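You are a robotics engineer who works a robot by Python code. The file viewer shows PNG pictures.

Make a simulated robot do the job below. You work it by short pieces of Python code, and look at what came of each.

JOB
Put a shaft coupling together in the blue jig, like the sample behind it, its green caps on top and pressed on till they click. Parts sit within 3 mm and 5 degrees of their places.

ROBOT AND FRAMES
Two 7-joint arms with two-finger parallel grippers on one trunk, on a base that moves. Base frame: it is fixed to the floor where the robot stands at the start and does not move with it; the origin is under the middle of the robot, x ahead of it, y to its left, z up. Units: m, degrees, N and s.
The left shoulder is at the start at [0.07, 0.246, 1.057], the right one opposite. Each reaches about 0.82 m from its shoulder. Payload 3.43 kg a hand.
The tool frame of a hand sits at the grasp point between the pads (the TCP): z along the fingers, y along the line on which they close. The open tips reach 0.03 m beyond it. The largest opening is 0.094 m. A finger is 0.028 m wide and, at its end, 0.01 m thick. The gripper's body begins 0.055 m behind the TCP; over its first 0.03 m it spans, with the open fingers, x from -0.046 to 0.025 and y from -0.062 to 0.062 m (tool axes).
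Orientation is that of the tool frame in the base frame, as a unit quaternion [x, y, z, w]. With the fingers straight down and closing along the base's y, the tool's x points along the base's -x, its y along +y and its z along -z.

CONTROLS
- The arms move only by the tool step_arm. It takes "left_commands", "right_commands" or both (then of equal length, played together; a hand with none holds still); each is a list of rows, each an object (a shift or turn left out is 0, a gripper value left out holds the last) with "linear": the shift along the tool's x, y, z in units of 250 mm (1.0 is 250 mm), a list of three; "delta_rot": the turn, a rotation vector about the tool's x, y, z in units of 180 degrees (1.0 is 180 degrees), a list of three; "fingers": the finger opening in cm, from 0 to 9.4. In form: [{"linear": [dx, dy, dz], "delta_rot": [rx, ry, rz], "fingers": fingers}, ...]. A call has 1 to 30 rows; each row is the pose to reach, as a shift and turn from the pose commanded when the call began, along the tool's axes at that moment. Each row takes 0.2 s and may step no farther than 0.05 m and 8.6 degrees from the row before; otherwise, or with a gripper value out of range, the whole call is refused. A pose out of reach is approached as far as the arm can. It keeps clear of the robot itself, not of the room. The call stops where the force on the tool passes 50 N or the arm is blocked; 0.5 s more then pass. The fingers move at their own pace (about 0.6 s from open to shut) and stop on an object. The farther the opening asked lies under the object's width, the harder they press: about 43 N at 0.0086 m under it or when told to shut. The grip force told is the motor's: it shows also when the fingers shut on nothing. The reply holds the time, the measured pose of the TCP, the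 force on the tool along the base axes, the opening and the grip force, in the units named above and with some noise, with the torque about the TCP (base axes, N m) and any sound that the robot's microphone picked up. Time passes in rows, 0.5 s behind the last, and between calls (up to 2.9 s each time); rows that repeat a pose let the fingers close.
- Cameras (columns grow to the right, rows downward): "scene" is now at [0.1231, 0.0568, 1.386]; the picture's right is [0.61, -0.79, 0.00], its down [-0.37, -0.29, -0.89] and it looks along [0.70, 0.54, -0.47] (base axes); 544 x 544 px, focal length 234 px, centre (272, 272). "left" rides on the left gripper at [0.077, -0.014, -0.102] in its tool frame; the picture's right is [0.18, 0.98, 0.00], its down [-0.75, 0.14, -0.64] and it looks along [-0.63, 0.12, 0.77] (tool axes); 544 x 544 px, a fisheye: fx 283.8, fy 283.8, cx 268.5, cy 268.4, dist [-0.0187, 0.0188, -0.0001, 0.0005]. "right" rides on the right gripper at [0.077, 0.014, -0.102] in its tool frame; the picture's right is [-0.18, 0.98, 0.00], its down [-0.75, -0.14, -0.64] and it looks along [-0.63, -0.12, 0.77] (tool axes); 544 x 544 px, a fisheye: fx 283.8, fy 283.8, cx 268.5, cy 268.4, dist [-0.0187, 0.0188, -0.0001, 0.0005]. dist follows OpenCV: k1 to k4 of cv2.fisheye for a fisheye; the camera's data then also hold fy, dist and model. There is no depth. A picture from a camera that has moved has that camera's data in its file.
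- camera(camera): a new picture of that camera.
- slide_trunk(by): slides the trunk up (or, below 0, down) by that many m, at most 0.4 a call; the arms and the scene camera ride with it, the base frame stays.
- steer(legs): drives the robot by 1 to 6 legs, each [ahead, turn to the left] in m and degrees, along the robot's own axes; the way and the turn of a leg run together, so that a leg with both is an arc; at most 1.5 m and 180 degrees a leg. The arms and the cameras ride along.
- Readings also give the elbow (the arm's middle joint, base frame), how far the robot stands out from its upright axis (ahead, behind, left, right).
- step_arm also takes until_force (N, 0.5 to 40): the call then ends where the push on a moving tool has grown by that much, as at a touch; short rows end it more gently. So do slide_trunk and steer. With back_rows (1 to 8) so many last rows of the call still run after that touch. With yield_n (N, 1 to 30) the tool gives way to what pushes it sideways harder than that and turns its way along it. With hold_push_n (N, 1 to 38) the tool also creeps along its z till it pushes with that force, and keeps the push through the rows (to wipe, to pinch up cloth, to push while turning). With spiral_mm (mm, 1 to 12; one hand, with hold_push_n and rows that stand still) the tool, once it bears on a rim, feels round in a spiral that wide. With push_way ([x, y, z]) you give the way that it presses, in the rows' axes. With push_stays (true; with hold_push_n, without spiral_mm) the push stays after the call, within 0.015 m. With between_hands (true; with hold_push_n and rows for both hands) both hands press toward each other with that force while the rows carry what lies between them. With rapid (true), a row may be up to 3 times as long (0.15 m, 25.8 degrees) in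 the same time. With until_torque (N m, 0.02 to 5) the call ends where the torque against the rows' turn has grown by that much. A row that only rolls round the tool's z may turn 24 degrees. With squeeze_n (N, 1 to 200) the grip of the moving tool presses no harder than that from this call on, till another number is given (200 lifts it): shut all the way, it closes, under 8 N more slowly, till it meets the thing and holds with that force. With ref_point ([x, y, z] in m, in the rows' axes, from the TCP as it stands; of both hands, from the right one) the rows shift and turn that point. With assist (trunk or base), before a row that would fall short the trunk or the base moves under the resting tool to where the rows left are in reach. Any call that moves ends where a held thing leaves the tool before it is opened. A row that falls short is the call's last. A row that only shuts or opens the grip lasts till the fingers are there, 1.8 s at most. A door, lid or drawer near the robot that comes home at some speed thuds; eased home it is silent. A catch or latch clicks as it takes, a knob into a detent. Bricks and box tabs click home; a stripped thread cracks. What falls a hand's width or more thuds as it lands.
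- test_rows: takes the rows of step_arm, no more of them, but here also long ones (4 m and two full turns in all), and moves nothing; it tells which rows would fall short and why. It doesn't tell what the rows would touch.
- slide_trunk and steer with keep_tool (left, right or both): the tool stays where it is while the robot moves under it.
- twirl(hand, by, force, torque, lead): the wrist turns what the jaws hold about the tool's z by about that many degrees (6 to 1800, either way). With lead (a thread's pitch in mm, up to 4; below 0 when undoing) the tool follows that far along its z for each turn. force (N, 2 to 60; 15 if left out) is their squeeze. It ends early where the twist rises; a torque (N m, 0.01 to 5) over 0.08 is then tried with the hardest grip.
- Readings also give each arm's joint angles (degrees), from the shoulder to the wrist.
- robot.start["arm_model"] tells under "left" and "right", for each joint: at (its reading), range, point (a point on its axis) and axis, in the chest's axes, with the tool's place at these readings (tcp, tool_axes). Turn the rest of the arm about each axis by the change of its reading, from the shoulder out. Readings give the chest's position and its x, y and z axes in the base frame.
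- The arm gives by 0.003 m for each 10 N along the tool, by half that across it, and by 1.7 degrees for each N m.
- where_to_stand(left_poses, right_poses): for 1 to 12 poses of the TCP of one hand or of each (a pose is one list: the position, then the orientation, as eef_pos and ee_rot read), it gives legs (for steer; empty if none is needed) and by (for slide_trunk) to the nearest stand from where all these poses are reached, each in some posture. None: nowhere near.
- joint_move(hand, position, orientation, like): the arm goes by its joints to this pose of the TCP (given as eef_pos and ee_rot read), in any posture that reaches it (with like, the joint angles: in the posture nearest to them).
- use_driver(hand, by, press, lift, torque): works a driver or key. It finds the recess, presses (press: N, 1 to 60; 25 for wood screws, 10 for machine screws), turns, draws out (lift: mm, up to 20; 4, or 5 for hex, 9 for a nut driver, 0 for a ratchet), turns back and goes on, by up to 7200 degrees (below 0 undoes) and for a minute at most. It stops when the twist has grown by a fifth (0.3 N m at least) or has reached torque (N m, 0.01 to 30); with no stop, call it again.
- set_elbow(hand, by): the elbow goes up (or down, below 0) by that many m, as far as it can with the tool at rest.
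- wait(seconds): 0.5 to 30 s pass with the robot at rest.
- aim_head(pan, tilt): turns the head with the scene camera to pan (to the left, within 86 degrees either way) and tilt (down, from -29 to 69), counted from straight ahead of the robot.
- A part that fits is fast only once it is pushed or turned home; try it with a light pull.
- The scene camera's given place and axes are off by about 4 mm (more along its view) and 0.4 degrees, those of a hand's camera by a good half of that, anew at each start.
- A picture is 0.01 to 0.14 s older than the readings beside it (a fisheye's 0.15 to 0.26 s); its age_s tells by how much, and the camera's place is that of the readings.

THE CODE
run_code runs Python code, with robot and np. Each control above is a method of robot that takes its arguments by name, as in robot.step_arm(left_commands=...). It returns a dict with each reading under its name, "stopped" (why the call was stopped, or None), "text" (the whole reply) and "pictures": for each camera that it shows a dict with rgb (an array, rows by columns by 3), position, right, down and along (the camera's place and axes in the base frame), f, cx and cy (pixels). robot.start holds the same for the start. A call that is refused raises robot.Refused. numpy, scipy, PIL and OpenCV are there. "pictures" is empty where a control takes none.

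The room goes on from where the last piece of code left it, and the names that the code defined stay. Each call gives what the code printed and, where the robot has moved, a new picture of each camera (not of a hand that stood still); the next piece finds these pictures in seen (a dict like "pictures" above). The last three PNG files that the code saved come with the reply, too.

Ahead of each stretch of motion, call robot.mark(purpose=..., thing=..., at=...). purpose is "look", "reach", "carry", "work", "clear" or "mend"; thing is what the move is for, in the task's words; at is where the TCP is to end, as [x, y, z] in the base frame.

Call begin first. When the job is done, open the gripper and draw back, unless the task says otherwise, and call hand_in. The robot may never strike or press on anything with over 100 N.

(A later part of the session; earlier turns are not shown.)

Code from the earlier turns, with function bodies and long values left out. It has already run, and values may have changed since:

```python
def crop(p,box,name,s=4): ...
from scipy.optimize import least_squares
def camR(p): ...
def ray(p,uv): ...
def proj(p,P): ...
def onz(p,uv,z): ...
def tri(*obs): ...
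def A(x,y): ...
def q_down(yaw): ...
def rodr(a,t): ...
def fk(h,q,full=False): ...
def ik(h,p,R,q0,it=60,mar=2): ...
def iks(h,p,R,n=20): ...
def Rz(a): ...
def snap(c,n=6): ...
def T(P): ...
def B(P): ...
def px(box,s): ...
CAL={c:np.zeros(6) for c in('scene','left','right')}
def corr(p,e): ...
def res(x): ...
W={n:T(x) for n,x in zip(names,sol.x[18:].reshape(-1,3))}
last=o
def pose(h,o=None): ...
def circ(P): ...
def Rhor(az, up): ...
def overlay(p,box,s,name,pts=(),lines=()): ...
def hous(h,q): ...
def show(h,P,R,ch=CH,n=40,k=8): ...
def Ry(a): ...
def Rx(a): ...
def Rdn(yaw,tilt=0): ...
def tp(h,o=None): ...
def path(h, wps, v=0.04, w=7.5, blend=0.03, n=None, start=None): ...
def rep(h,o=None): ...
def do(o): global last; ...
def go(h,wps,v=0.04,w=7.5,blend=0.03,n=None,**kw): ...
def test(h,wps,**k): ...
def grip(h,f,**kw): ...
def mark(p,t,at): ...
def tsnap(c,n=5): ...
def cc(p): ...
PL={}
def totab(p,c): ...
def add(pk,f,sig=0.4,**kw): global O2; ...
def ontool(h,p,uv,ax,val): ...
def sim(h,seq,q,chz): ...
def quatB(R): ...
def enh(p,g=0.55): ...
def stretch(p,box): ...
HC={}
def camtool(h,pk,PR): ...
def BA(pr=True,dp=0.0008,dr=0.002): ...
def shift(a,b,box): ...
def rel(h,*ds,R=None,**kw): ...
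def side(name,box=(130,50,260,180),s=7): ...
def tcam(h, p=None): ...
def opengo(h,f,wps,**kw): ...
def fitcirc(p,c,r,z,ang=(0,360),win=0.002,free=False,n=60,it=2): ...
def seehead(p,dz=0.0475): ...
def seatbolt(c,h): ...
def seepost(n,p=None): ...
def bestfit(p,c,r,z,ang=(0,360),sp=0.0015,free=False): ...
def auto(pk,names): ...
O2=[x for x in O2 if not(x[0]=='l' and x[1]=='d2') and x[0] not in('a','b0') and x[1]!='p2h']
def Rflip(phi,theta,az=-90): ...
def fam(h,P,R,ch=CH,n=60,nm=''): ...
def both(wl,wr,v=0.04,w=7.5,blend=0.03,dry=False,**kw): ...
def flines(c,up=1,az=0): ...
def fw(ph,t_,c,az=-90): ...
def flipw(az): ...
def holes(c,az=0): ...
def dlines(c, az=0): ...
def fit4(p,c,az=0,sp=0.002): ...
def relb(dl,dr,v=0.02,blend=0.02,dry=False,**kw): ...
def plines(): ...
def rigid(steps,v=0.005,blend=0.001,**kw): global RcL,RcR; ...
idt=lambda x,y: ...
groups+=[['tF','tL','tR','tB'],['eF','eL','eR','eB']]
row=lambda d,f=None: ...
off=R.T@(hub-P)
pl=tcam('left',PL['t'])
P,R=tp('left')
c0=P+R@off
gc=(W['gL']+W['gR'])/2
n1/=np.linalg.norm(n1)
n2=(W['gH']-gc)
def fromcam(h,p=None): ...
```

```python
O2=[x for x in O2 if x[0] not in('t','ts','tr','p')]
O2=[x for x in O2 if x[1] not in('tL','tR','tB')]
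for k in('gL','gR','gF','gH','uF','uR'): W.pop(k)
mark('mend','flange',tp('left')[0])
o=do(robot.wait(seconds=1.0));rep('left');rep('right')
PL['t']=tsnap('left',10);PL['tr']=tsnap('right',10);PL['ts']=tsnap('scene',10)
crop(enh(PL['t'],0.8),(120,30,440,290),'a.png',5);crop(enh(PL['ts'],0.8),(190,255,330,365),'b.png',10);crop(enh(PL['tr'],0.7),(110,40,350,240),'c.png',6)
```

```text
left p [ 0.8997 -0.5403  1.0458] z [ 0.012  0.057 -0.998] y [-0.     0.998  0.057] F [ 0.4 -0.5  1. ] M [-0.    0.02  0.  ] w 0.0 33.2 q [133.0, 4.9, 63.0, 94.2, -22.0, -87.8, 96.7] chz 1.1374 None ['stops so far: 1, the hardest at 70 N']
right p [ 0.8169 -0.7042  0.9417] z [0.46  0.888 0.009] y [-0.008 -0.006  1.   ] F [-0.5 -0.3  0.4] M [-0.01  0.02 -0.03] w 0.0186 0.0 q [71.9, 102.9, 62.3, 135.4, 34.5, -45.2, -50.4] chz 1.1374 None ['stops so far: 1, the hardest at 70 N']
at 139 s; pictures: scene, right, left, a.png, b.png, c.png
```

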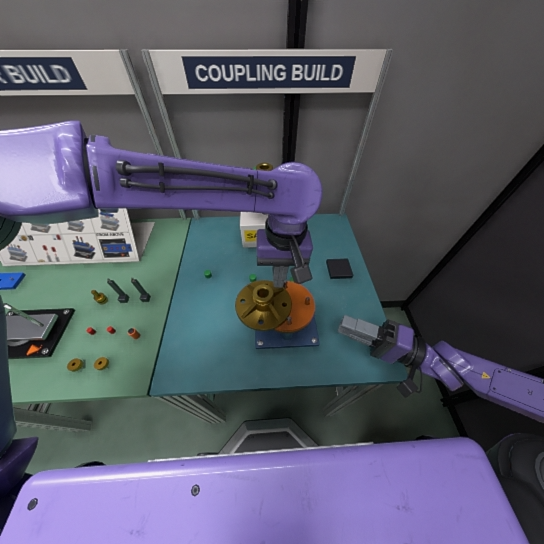

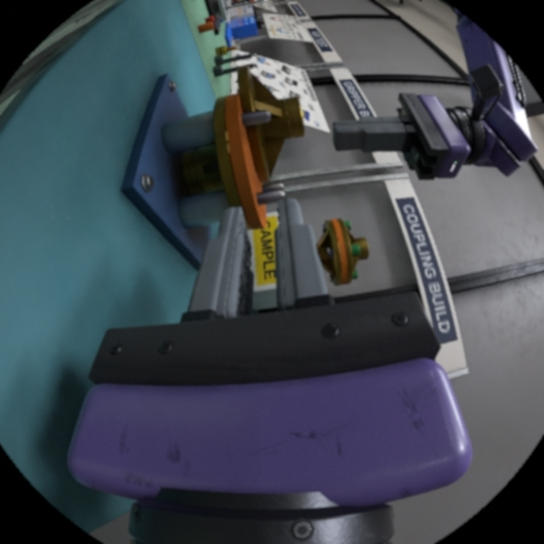

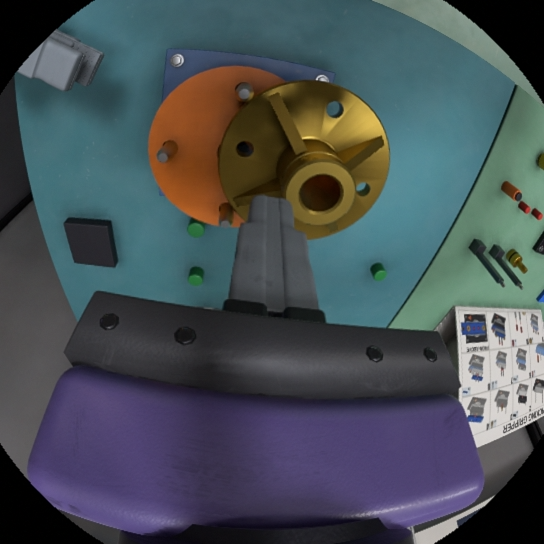

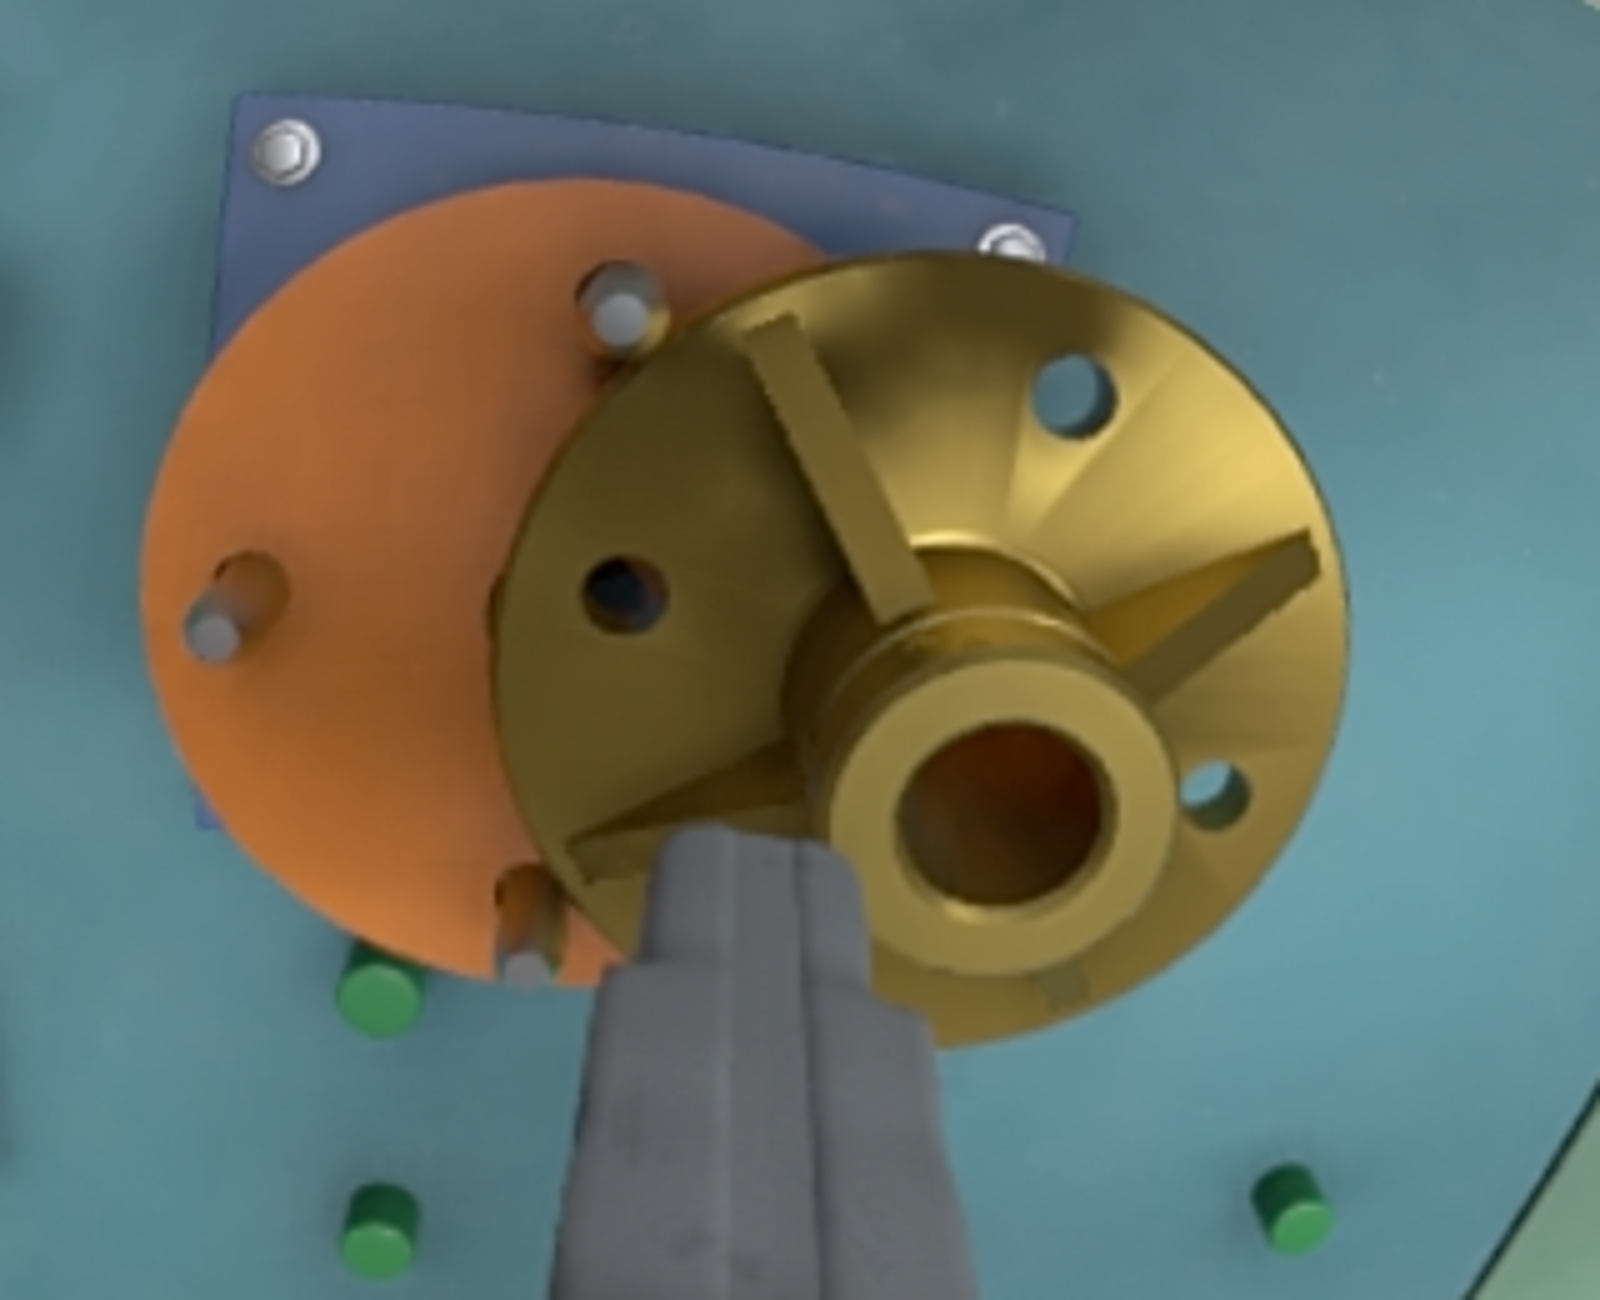

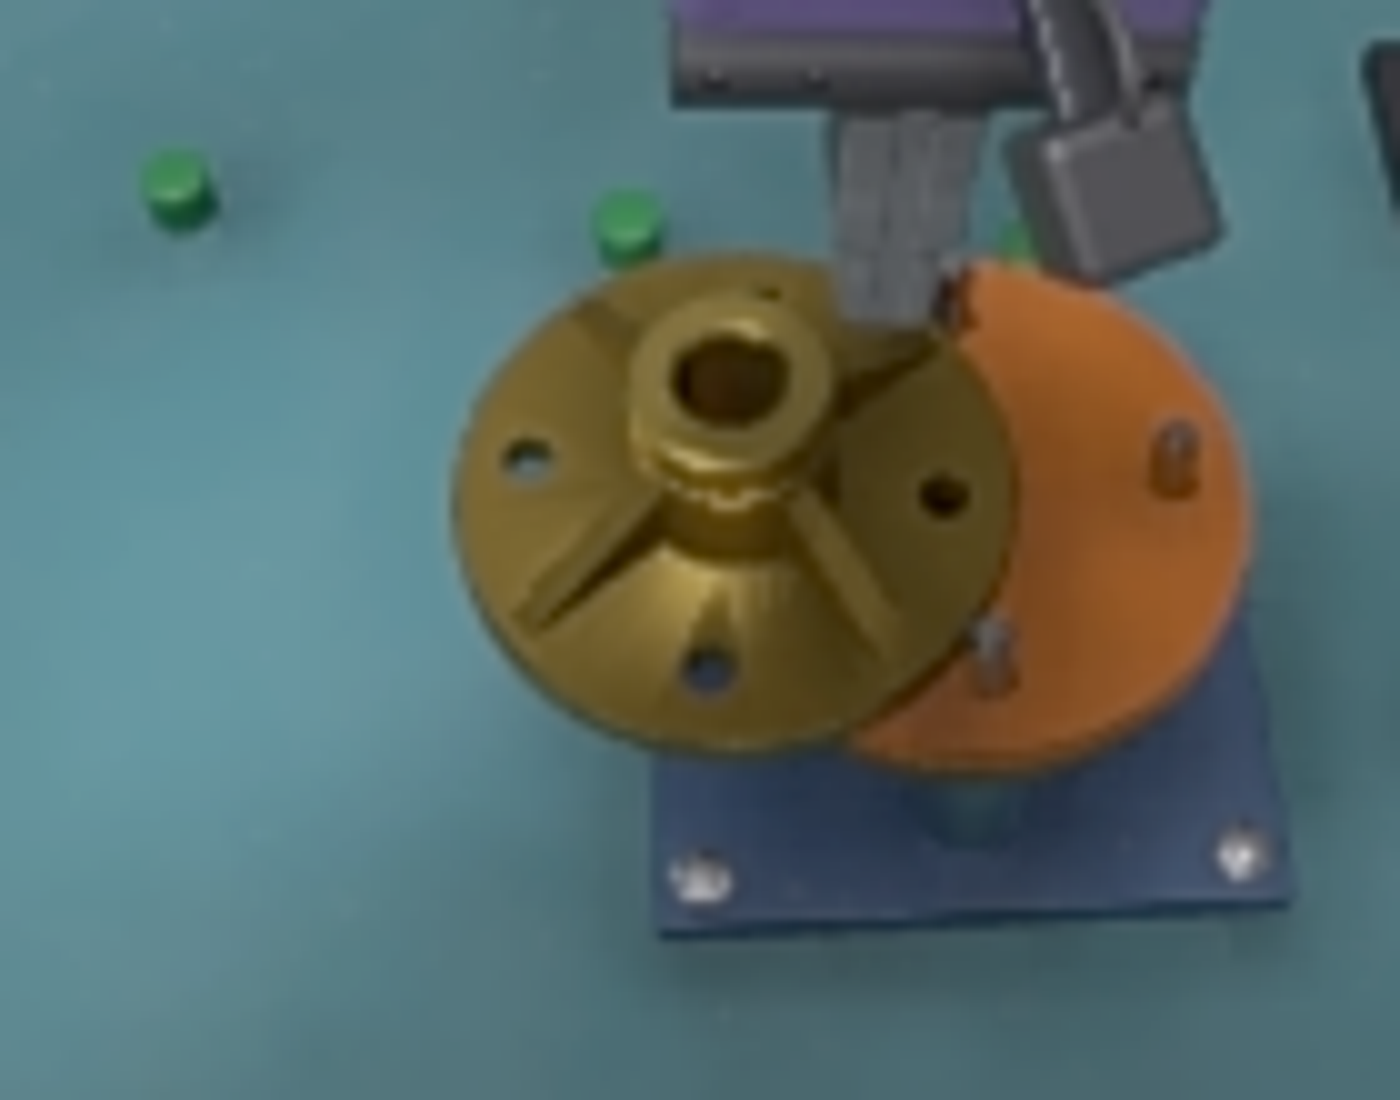

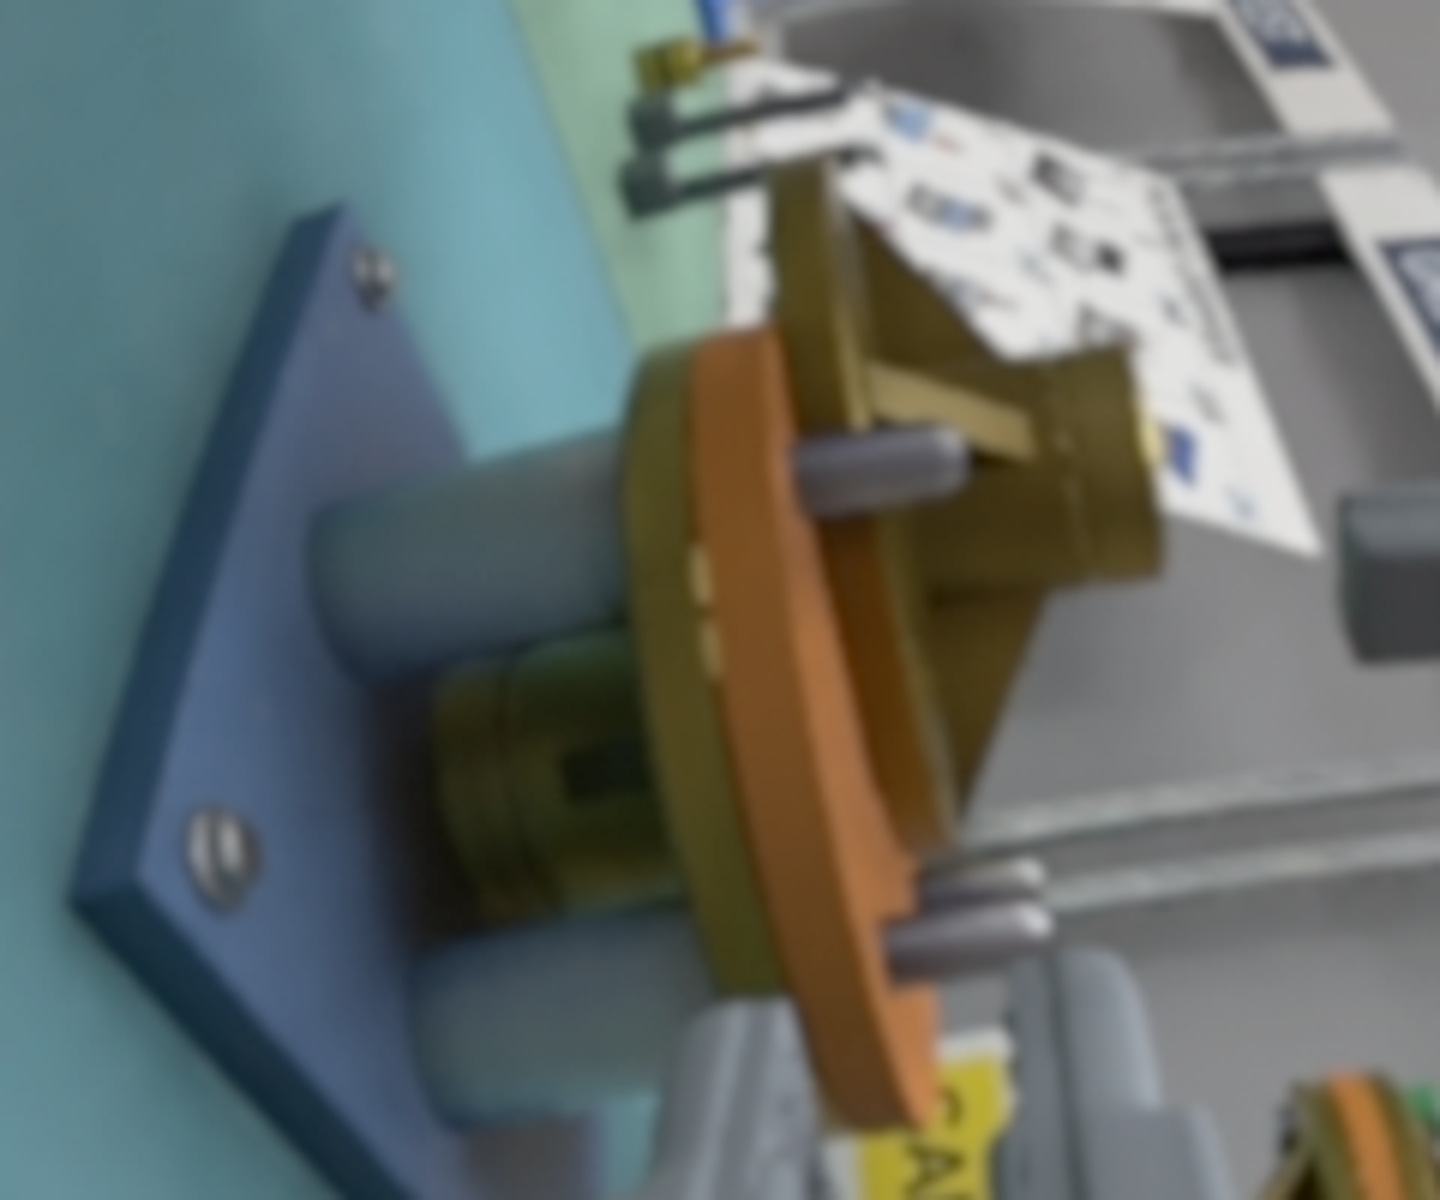

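```python
add('t',px((120,30),5),sFR=(281,153),c4=(378,1243),c1=(1303,1224),c3=(379,998),gR=(626,594),gF=(1074,396),gL=(1215,795),gH=(1004,817),uF=(621,317),uR=(211,635),uB=(524,970))
add('ts',px((190,255),10),0.3,sFL=(701,878),sFR=(1244,852),c1=(175,174),c2=(628,213),gL=(528,457),gR=(943,496),gF=(708,668),gH=(730,377),uF=(992,634),uR=(1179,435))
add('tr',px((110,40),6),sFL=(383,272),sFR=(236,853),uF=(967,453),gH=(1152,462))
CAL['scene']=np.array([0.0028,0,0.0049,-0.0052,0.0003,-0.008])
BA(pr=False,dp=0.001)
for k in('gL','gR','gF','gH','uF','tF','uR','postF','postR'): print(k,W[k])
gc=(W['gL']+W['gR'])/2;azg=np.degrees(np.arctan2(*(W['gL']-W['gR'])[1::-1]))-90;print(gc,azg)
pl=tcam('left',PL['t']);print(bestfit(pl,W['gH'],0.0135,0.981,sp=0.002),[bestfit(pl,W[k],0.0063,0.9373,sp=0.002)[0] for k in('gL','gR','gF')])
```

```text
cost 178.7761015312327 251
[[ 0.0031 -0.0011  0.0049 -0.0069 -0.0005 -0.0098]
 [ 0.0001 -0.      0.005  -0.0008 -0.0037  0.0009]
 [ 0.0032 -0.0001 -0.0061 -0.0011  0.0052  0.0007]]
1left [ 0.9 -0.3 -0.1  2.5  0.8  0.8]; 1right [-1.   0.2  0.9 -0.1  1.1 -0.7]; 1scene [-0.3  0.3 -1.7 -0.4  0.4  0.8]; c [ 0.7 -0.7 -0.3  0.3 -0.   1.8]; d [ 1.7  0.4  1.  -0.3  0.6 -0. ]; e [ 1.6 -1.6  1.4 -0.2  1.3  2.3]; f [-0.2 -0.2  1.4  1.   0.6 -1.6]; g [-0.2  2.7 -3.  -0.9  0.7 -1.3]; h [-0.2  1.2 -0.4 -0.4  0.6  2. ]; i [-1.3 -0.4 -0.3 -0.4  0.2 -2.1]; j [-0.5  0.7 -1.2 -0.7 -2.  -1.2]; k [ 0.1 -1.  -0.8  0.1  0.  -0.1]; l [ 0.2 -0.8  0.7 -1.6 -2.3 -1.4]; m [-0.2  0.5  0.5 -0.2 -0.9 -0.3]; o [0.2 1.1 0.2 0.1 0.1 0.3]; or [-1.8  0.8  0.1 -0.6 -0.8  2.1]; os [0.4 0.  0.9 0.6 0.5 0.4]; ps [-0.1  0.2  0.3 -0.1 -0.1 -1. ]; q [ 0.2 -0.5  0.5  0.7  0.5  0. ]; qr [ 0.5  1.3 -1.7 -1.4 -0.1  0.1]; qs [ 0.7 -0.6 -0.  -0.   0.1 -0.1]; t [ 0.4  0.4  0.  -0.6 -0.6  2. ]; tr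 [-1.7 -1.4 -0.2  1.  -0.5 -1.5]; ts [-0.4 -0.   0.4 -0.9 -1.  -1.3]; 
  bad 1right sBL [0.4302 1.0639]
  bad 1right c1 [-0.5929  1.1555]
  bad 1left sFL [-1.0405  0.1273]
  bad o fR [ 1.8646 -0.0821]
gL [ 0.8991 -0.456   0.9419]
gR [ 0.8833 -0.5537  0.9435]
gF [ 0.8422 -0.4976  0.9428]
gH [ 0.8909 -0.5052  0.9865]
uF [ 0.8422 -0.5605  0.9544]
tF [ 0.8433 -0.5601  0.9527]
uR [ 0.8923 -0.6113  0.9522]
postF [ 0.8426 -0.5603  0.9073]
postR [ 0.8926 -0.6107  0.9072]
[ 0.8912 -0.5049  0.9427] -9.161786176187192
(array([ 0.8938, -0.5039,  0.981 ]), 0.0135, 0.10483704167557722) [array([ 0.9023, -0.4535,  0.9373]), array([ 0.8871, -0.554 ,  0.9373]), array([ 0.8442, -0.496 ,  0.9373])]
at 139 s; pictures: none, as the robot has not moved
```

```python
t=np.array([0.8925,-0.5045,0.984]);mark('mend','flange',t)
go('left',[(t+[0,0,0.052],Rdn(-9),6.8)],v=0.015)
o=go('left',[(t,Rdn(-9),None)],v=0.015,until_force=10)
assert not o['stopped']
grip('left',0,squeeze_n=200);assert 0.043<last['left_gripper_width']<0.05
g0=tsnap('left',4);Pg,Rg=tp('left')
o=rel('left',(0,0,0.044),v=0.010)
g1=tsnap('left',4);print(shift(g0,g1,(235,110,310,260)))
crop(enh(g0,0.7),(130,70,420,330),'a.png',3);crop(enh(g1,0.7),(130,70,420,330),'b.png',3);side('c.png',(110,40,380,260),4)
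```

```text
left p [ 0.8917 -0.505   1.0343] z [ 0.006  0.001 -1.   ] y [0.158 0.987 0.002] F [0.4 0.7 0.3] M [ 0.01 -0.02 -0.02] w 0.0684 0.1 q [131.0, 15.0, 63.9, 103.5, -28.6, -84.4, 87.8] chz 1.1378 None ["left joints allow a turn about the tool's z of: [320.0, -130.0]", 'stops so far: 1, the hardest at 70 N']
left p [ 0.8922 -0.5047  0.986 ] z [-0.006 -0.001 -1.   ] y [ 0.158  0.987 -0.002] F [ 0.3  0.9 -0.1] M [-0.04  0.   -0.01] w 0.0684 0.1 q [126.3, 13.6, 61.1, 104.9, -35.4, -78.1, 87.6] chz 1.1388 None ["left joints allow a turn about the tool's z of: [310.0, -130.0]", 'stops so far: 1, the hardest at 70 N']
left p [ 0.8922 -0.5044  0.9858] z [-0.007 -0.003 -1.   ] y [ 0.158  0.987 -0.004] F [0.4 0.3 0.9] M [-0.06  0.02 -0.04] w 0.0469 42.9 q [126.3, 13.8, 61.0, 105.0, -35.5, -78.0, 87.5] chz 1.1388 None ["left joints allow a turn about the tool's z of: [310.0, -130.0]", 'stops so far: 1, the hardest at 70 N']
left p [ 0.8917 -0.5052  1.0292] z [-0.007 -0.003 -1.   ] y [ 0.158  0.987 -0.004] F [ -1.1   0.9 -17.2] M [ 0.13 -0.02  0.02] w 0.0469 43.0 q [129.6, 15.3, 64.5, 103.8, -29.4, -84.6, 88.5] chz 1.1367 None ["left joints allow a turn about the tool's z of: [320.0, -130.0]", 'stops so far: 1, the hardest at 70 N']
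[ 0.2621 -2.0074]
at 146 s; pictures: scene, left, a.png, b.png, c.png
```

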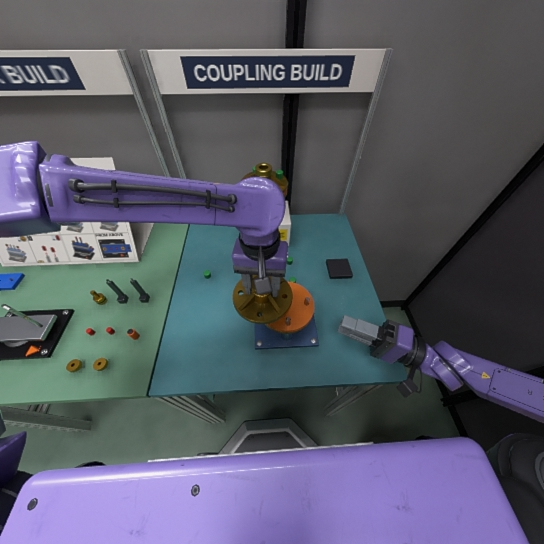

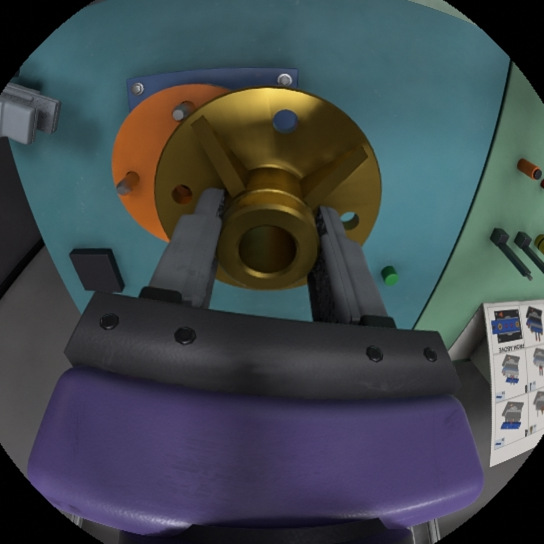

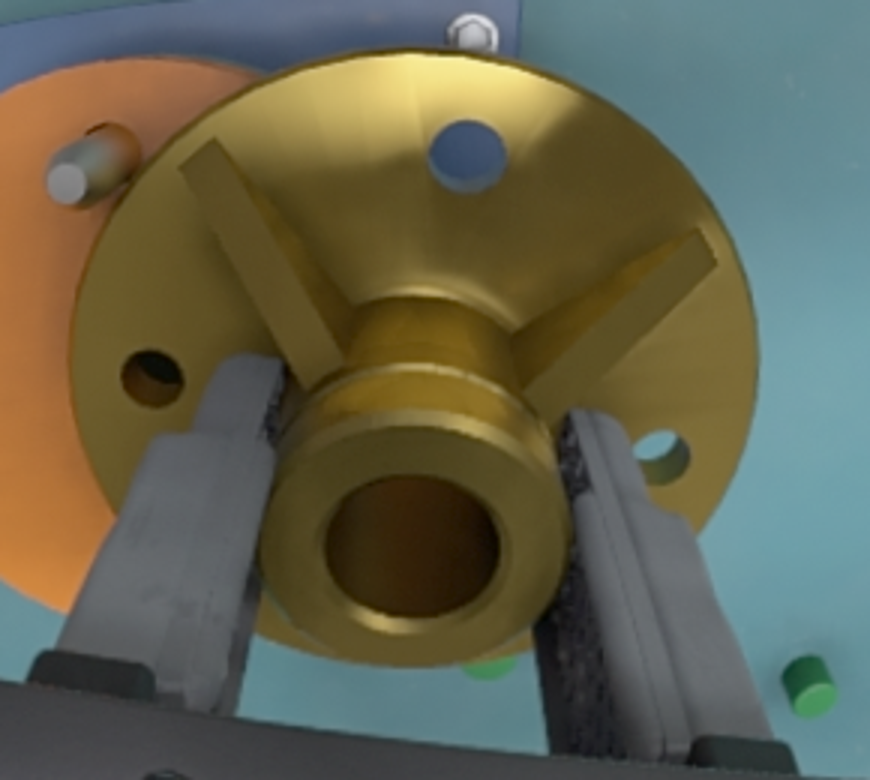

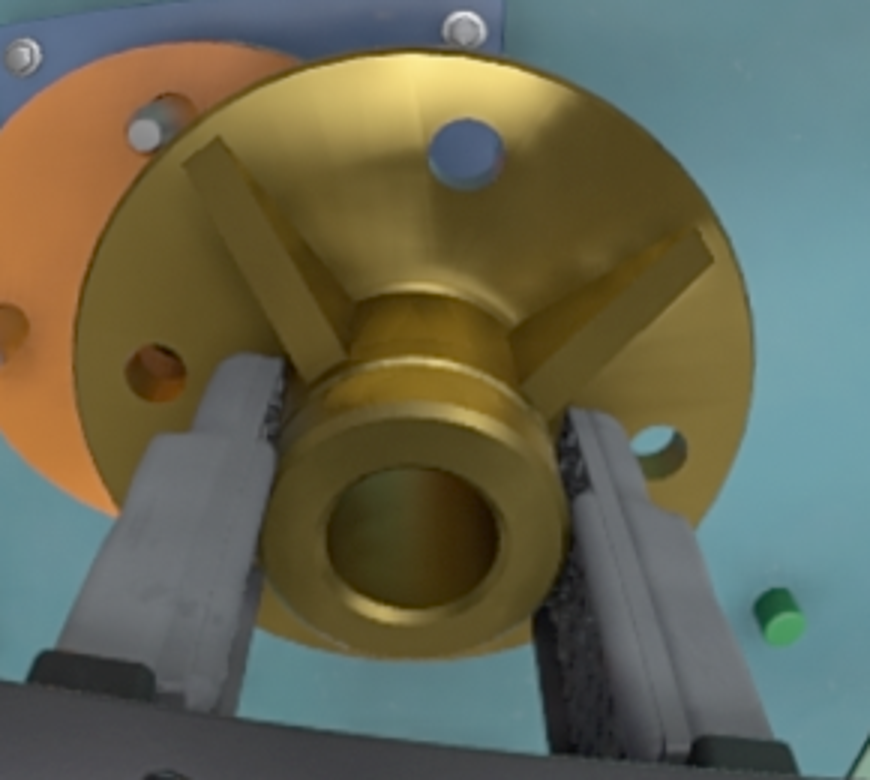

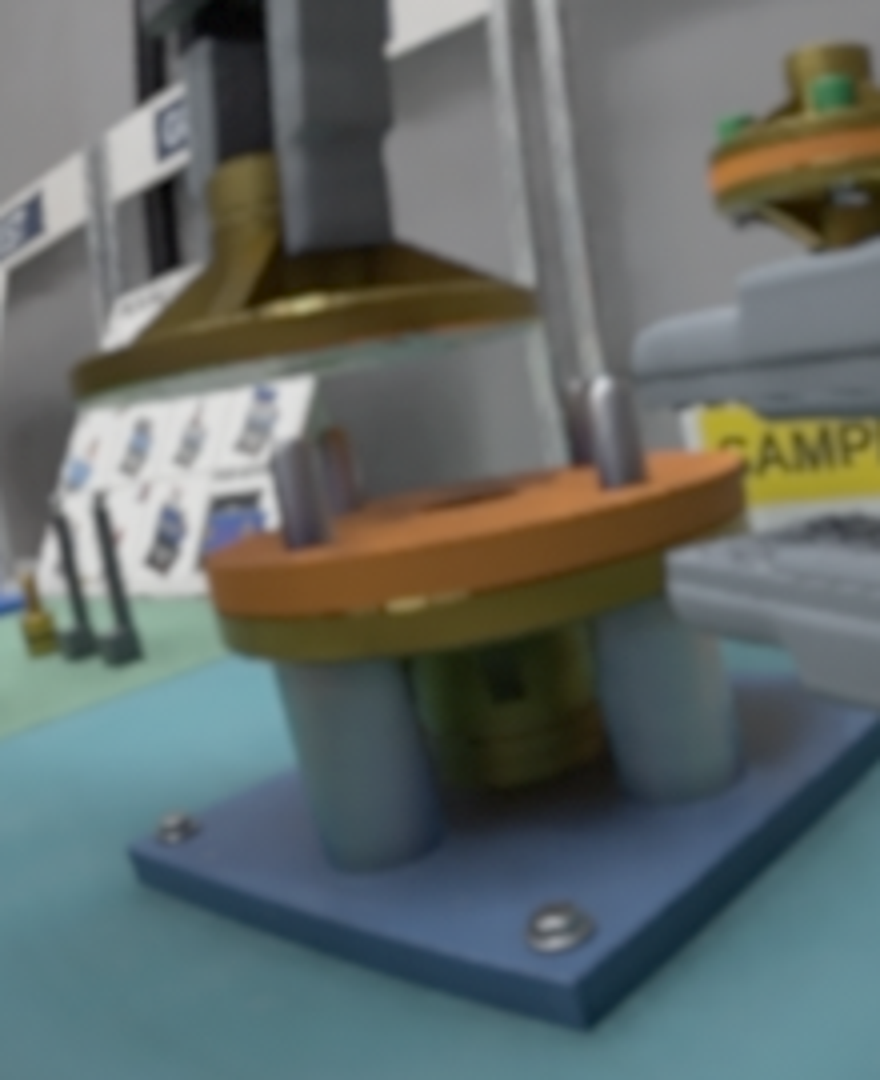

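```python
def heldflange(p,yaw,dz0):
    P,R=tp('left');best=None
    for dz in np.arange(dz0,dz0+0.021,0.002):
        F=[fitcirc(p,h,0.0063,h[2],win=0.002,n=36,it=3) for h in holes(P+R[:,2]*dz,yaw)[1:]]
        sc_=F[1][2]+F[2][2]+abs(np.linalg.norm(F[1][0]-F[2][0])-0.0707)*300
        if best is None or sc_<best[0]: best=(sc_,dz,F)
    return best
g2=tsnap('left',4);s12=shift(g1,g2,(235,190,310,280));print('further slip px',s12)
for z in(0.9385,0.9407):
    H=[onz(pl,px((120,30),5)(*x),z) for x in[(626,594),(1215,795)]];Tp=[onz(pl,px((120,30),5)(*x),z+0.0145) for x in[(621,317),(524,970),(211,635)]]
    dJ=(Tp[0]+Tp[1])/2-(H[0]+H[1])/2;print(z,dJ,np.linalg.norm(H[0]-H[1]),np.linalg.norm(Tp[0]-Tp[1]),np.degrees(np.arctan2(*(H[1]-H[0])[1::-1]))-90,np.degrees(np.arctan2(*(Tp[1]-Tp[0])[1::-1])),Tp[2]-(Tp[0]+Tp[1])/2,(Tp[0]+Tp[1])/2)
slip=0.0023+max(0,-s12[1])*0.00078;P,R=tp('left');print('slip',slip)
dz=max(0,slip-0.004)
o=go('left',[(P+[0,-0.003,dz],None,None),(np.r_[0.8925,-0.5600,P[2]+dz],Rz(9.0)@R,None)],v=0.012,w=3,until_force=12) if slip<0.004 else go('left',[(P+[0,-0.003,dz+0.004],None,None),(np.r_[0.8925,-0.5600,P[2]+dz+0.004],Rz(9.0)@R,None)],v=0.016,w=3)
g3=tsnap('left',6);print('slip px',shift(g1,g3,(235,190,310,280)))
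p3=tcam('left',g3);crop(enh(g3,0.7),(130,50,420,330),'a.png',4);side('c.png',(110,40,380,260),5)
```

```text
further slip px [-0.0072 -0.0031]
0.9385 [ 0.0005 -0.0571  0.0145] 0.10079330688789045 0.1012694666848371 -8.512853977988385 -0.25591877312469147 [-0.0003 -0.0508  0.    ] [ 0.8945 -0.5611  0.953 ]
0.9407 [ 0.0004 -0.0564  0.0145] 0.0997057132968401 0.10009307220625424 -8.512853977988385 -0.2559187731247012 [-0.0003 -0.0502  0.    ] [ 0.8937 -0.5611  0.9552]
slip 0.0023024122
left p [ 0.8921 -0.5584  1.0273] z [-0.006  0.001 -1.   ] y [-0.     1.     0.001] F [  0.1   0.5 -17.3] M [0.11 0.01 0.03] w 0.0469 42.7 q [129.3, 4.7, 64.8, 94.9, -25.8, -83.4, 97.5] chz 1.1385 None ["left joints allow a turn about the tool's z of: [330.0, -110.0]", 'stops so far: 1, the hardest at 70 N']
slip px [ 0.2025 -3.896 ]
at 149 s; pictures: scene, left, a.png, c.png
```

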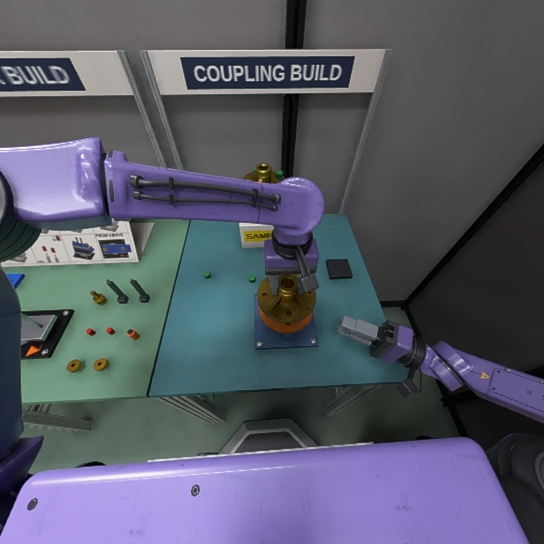

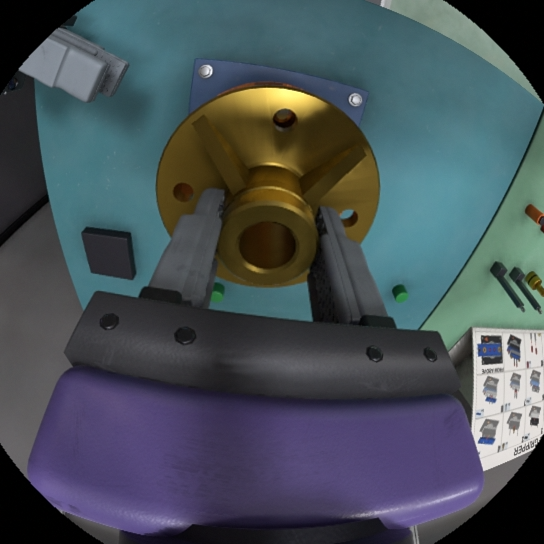

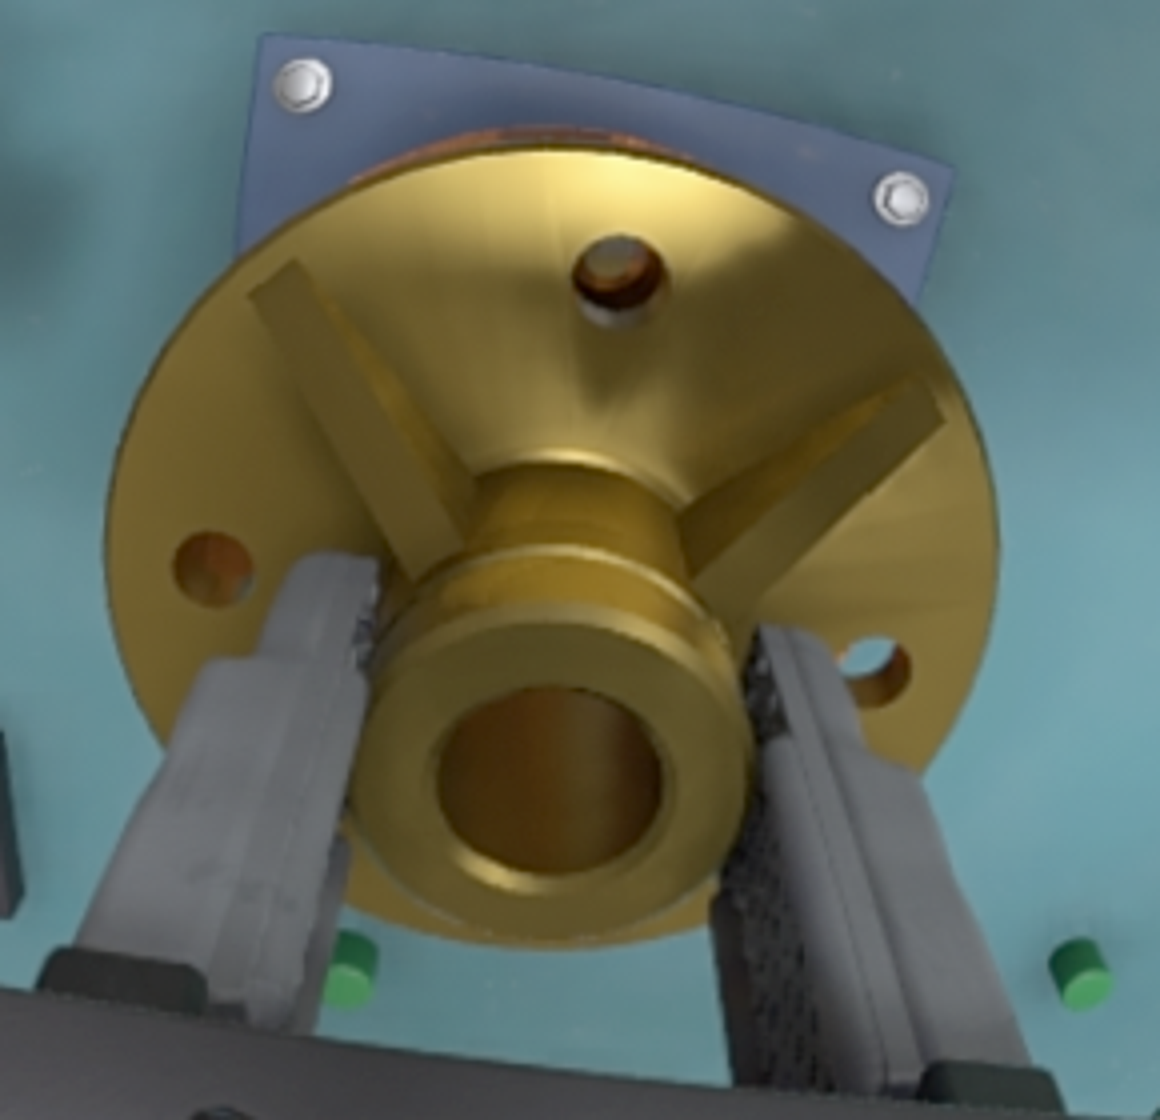

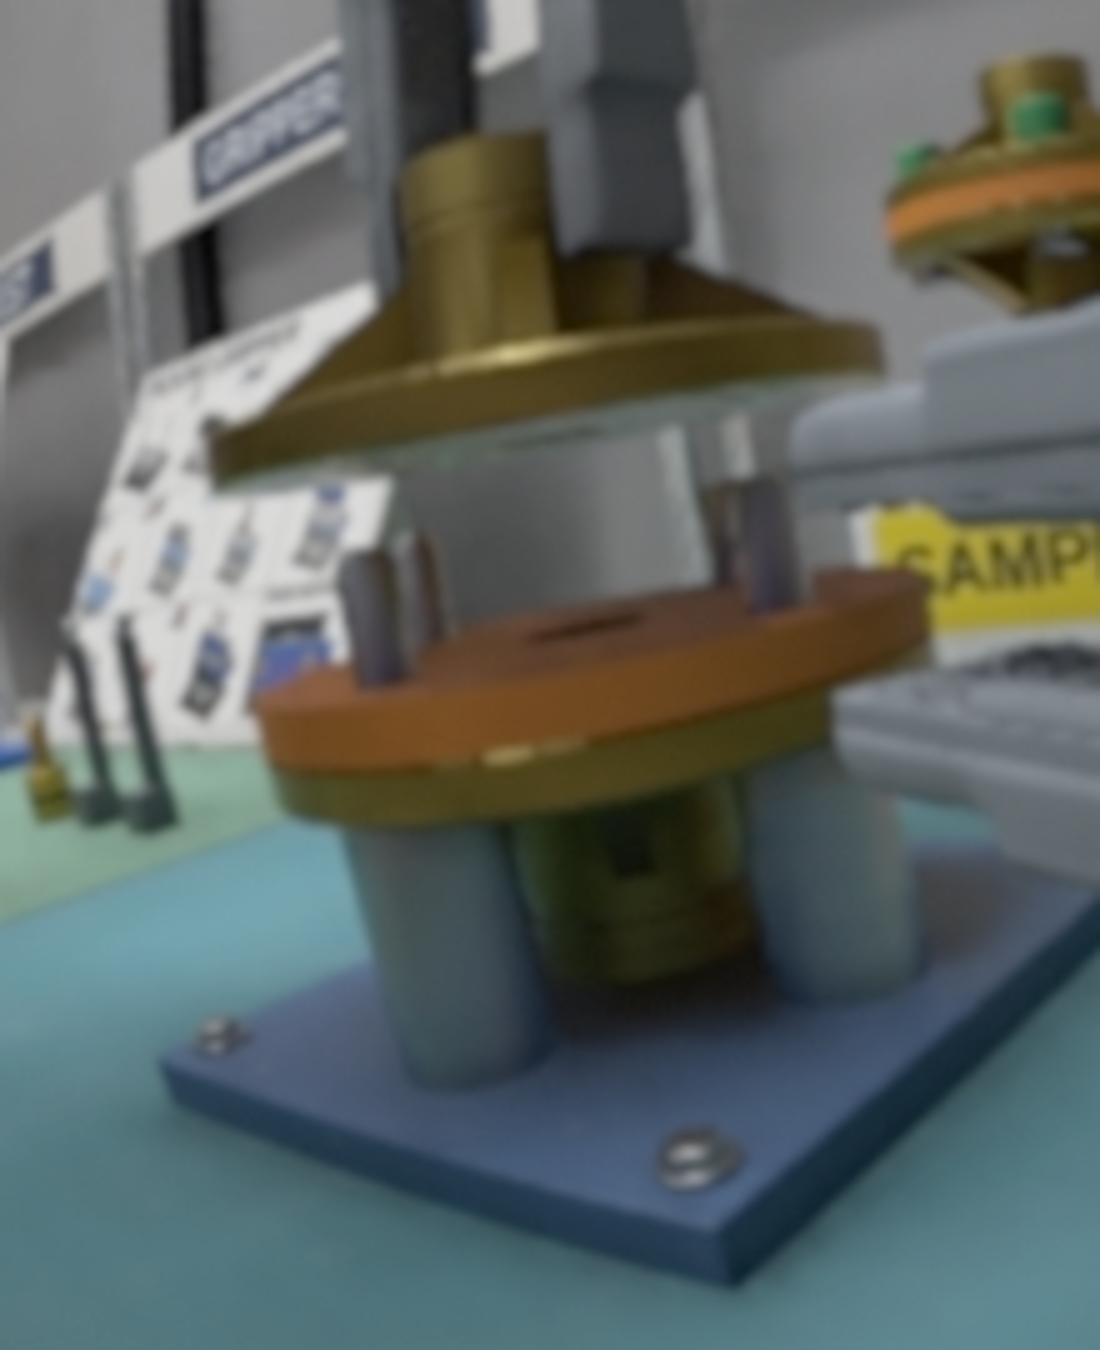

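```python
PL['u']=g3;PL['us']=tsnap('scene',8);f=px((130,50),4)
def resect(p,ob):
    s_=least_squares(lambda e:np.r_[np.concatenate([(proj(corr(p,e),W[k])-uv)/0.4 for k,uv in ob.items()]),e/[.002,.002,.002,.003,.003,.003]],np.zeros(6),x_scale=0.002);print('resect',s_.x,s_.cost);return corr(p,s_.x)
pu=resect(p3,dict(sFR=f(300,85),sFL=f(905,200),c1=f(1088,988),c4=f(346,985)))
pt=resect(pl,{k:uv for pk,k,uv,sg in O2 if pk=='t' and k in('sFR','c4','c1','c3')})
print([onz(pt,px((120,30),5)(*x),0.954) for x in[(621,317),(524,970),(211,635)]])
for z in(0.974,0.976,0.978):
    H=[fitcirc(pu,onz(pu,f(*x),z),0.0063,z,ang)[0] for x,ang in[((621,281),(0,360)),((214,570),(0,360)),((872,670),(-30,200))]];print(z,H,np.linalg.norm(H[1]-H[2]),(H[1]+H[2])/2)
print('pinF',onz(pu,f(607,257),0.954),'disc front',fitcirc(pu,(0.8925,-0.5605),0.0677,0.929,(170,200)))
```

```text
resect [-0.0013 -0.0006 -0.0003 -0.0013 -0.0046  0.0033] 3.488236407415978
resect [ 0.0016 -0.0017 -0.0005 -0.0005 -0.0038  0.0037] 4.759739104675831
[array([ 0.8419, -0.5597,  0.954 ]), array([ 0.9423, -0.5607,  0.954 ]), array([ 0.8915, -0.6106,  0.954 ])]
0.974 [array([ 0.8422, -0.5601,  0.974 ]), array([ 0.8936, -0.6115,  0.974 ]), array([ 0.8933, -0.5087,  0.974 ])] 0.10285027664906754 [ 0.8935 -0.5601  0.974 ]
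0.976 [array([ 0.8419, -0.5602,  0.976 ]), array([ 0.8926, -0.611 ,  0.976 ]), array([ 0.8924, -0.5096,  0.976 ])] 0.10135630083938924 [ 0.8925 -0.5603  0.976 ]
0.978 [array([ 0.8417, -0.5604,  0.978 ]), array([ 0.8917, -0.6104,  0.978 ]), array([ 0.8914, -0.5106,  0.978 ])] 0.09985923003472912 [ 0.8915 -0.5605  0.978 ]
pinF [ 0.8421 -0.561   0.954 ] disc front (array([ 0.8949, -0.5604,  0.929 ]), 0.0677, 0.05600565888969886)
at 149 s; pictures: none, as the robot has not moved
```

```python
mark('carry','flange',tp('left')[0]-[0,0,0.038])
o=rel('left',(0.0004,0.0003,-0.004),(0.0004,0.0003,-0.044),v=0.005,blend=0.001,until_force=14,yield_n=3)
crop(enh(tsnap('left'),0.7),(130,50,420,330),'a.png',3);side('c.png',(110,40,380,260),4)
```

```text
left p [ 0.8936 -0.5598  0.9923] z [-0.006  0.001 -1.   ] y [0.004 1.    0.001] F [ -1.3  -1.5 -13.1] M [-0.01 -0.03 -0.03] w 0.0469 42.7 q [127.0, 3.2, 61.8, 95.9, -29.7, -77.9, 96.0] chz 1.1379 stopped in row 11 (left hand): the force on the tool changed by as much as was asked; the commanded pose now lies on the row's line, as far along as the tool got ["left joints allow a turn about the tool's z of: [320.0, -100.0]", 'stops so far: 1, the hardest at 70 N', "stopped in row 11 (left hand): the force on the tool changed by as much as was asked; the commanded pose now lies on the row's line, as far along as the tool got"]
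at 152 s; pictures: scene, left, a.png, c.png
```

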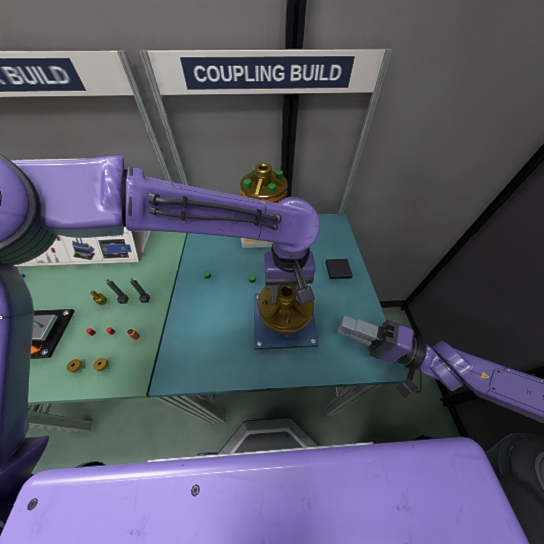

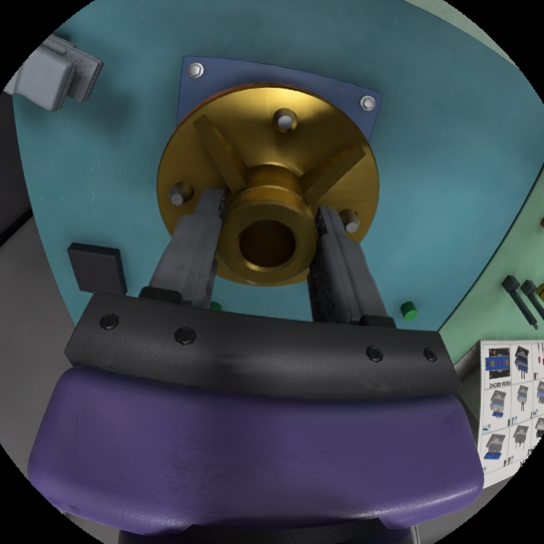

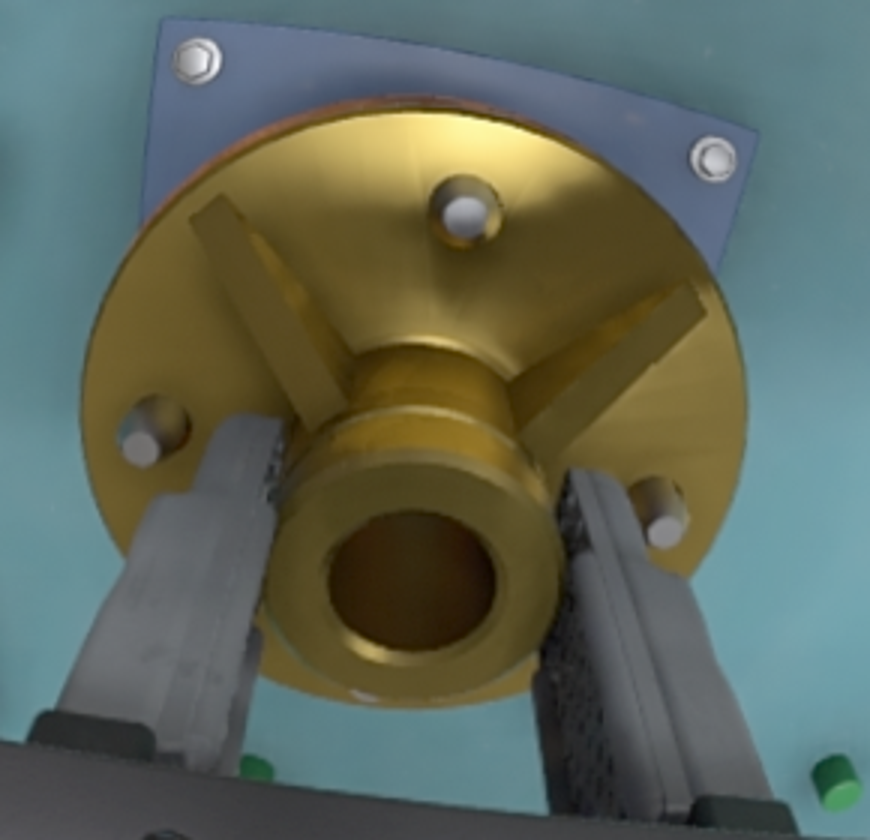

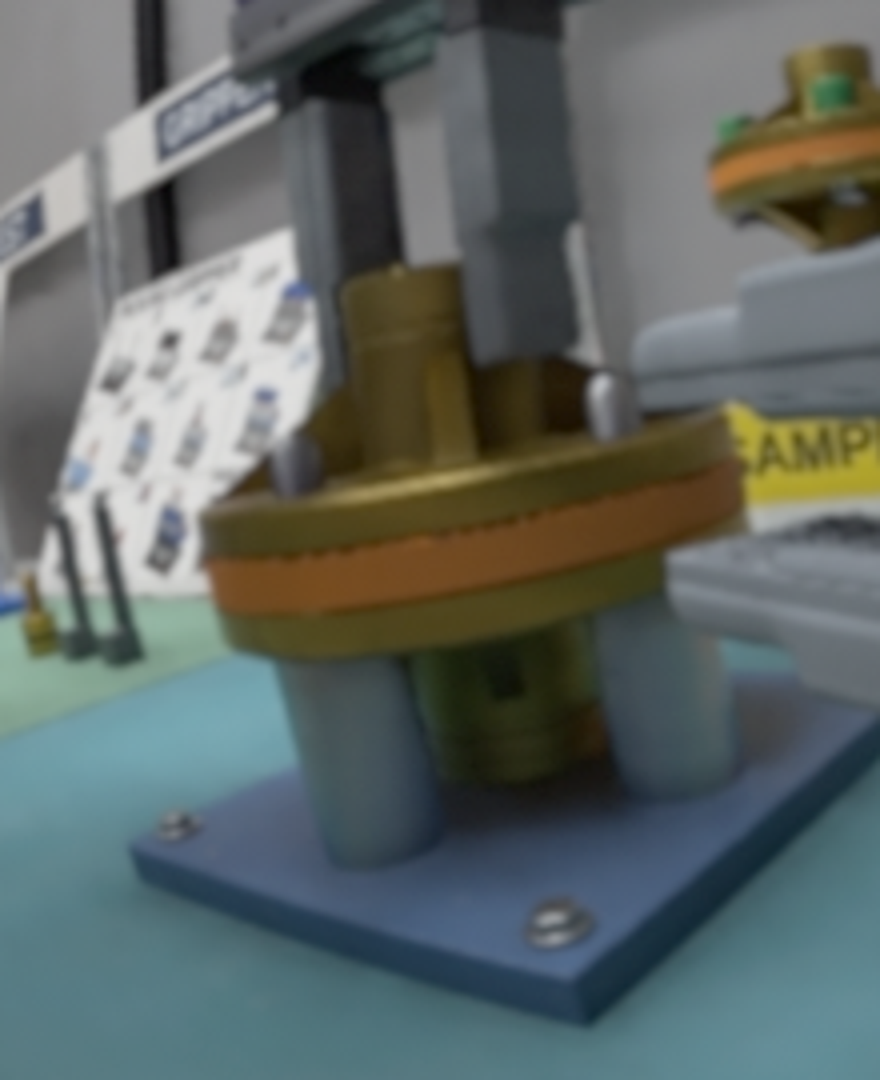

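```python
P,R=tp('left');t=np.r_[W['c4'][:2],0.884];print(t)
wp=[(P+[0,0,0.045],None,6.0),(np.r_[t[:2],0.99]+[-0.03,0,0],Rdn(0),4.0),(t+[0,0,0.04],None,3.8),(t,None,None)]
r_=robot.test_rows(left_commands=path('left',wp))['text'];print(r_)
if 'every row' in r_:
    mark('clear','flange',P+[0,0,0.045]);grip('left',6.0)
    mark('reach','green cap',t);go('left',wp,blend=0.02)
```

```text
[ 1.0916 -0.5949  0.884 ]
left hand would fall short: row 8, 9, 10, 11 (row 8: joint 2 at its end (1 is at the shoulder); short by 0.007 m and 0.0 degrees; no clear posture reaches the last pose from here; it does with the base 0.1 m ahead and 0.0 to the left; it does with the tool turned by [26.0, -15.0, 0.0] degrees about the base axes; with assist the robot looks for a place from which the rows are in reach)
at 152 s; pictures: scene
```

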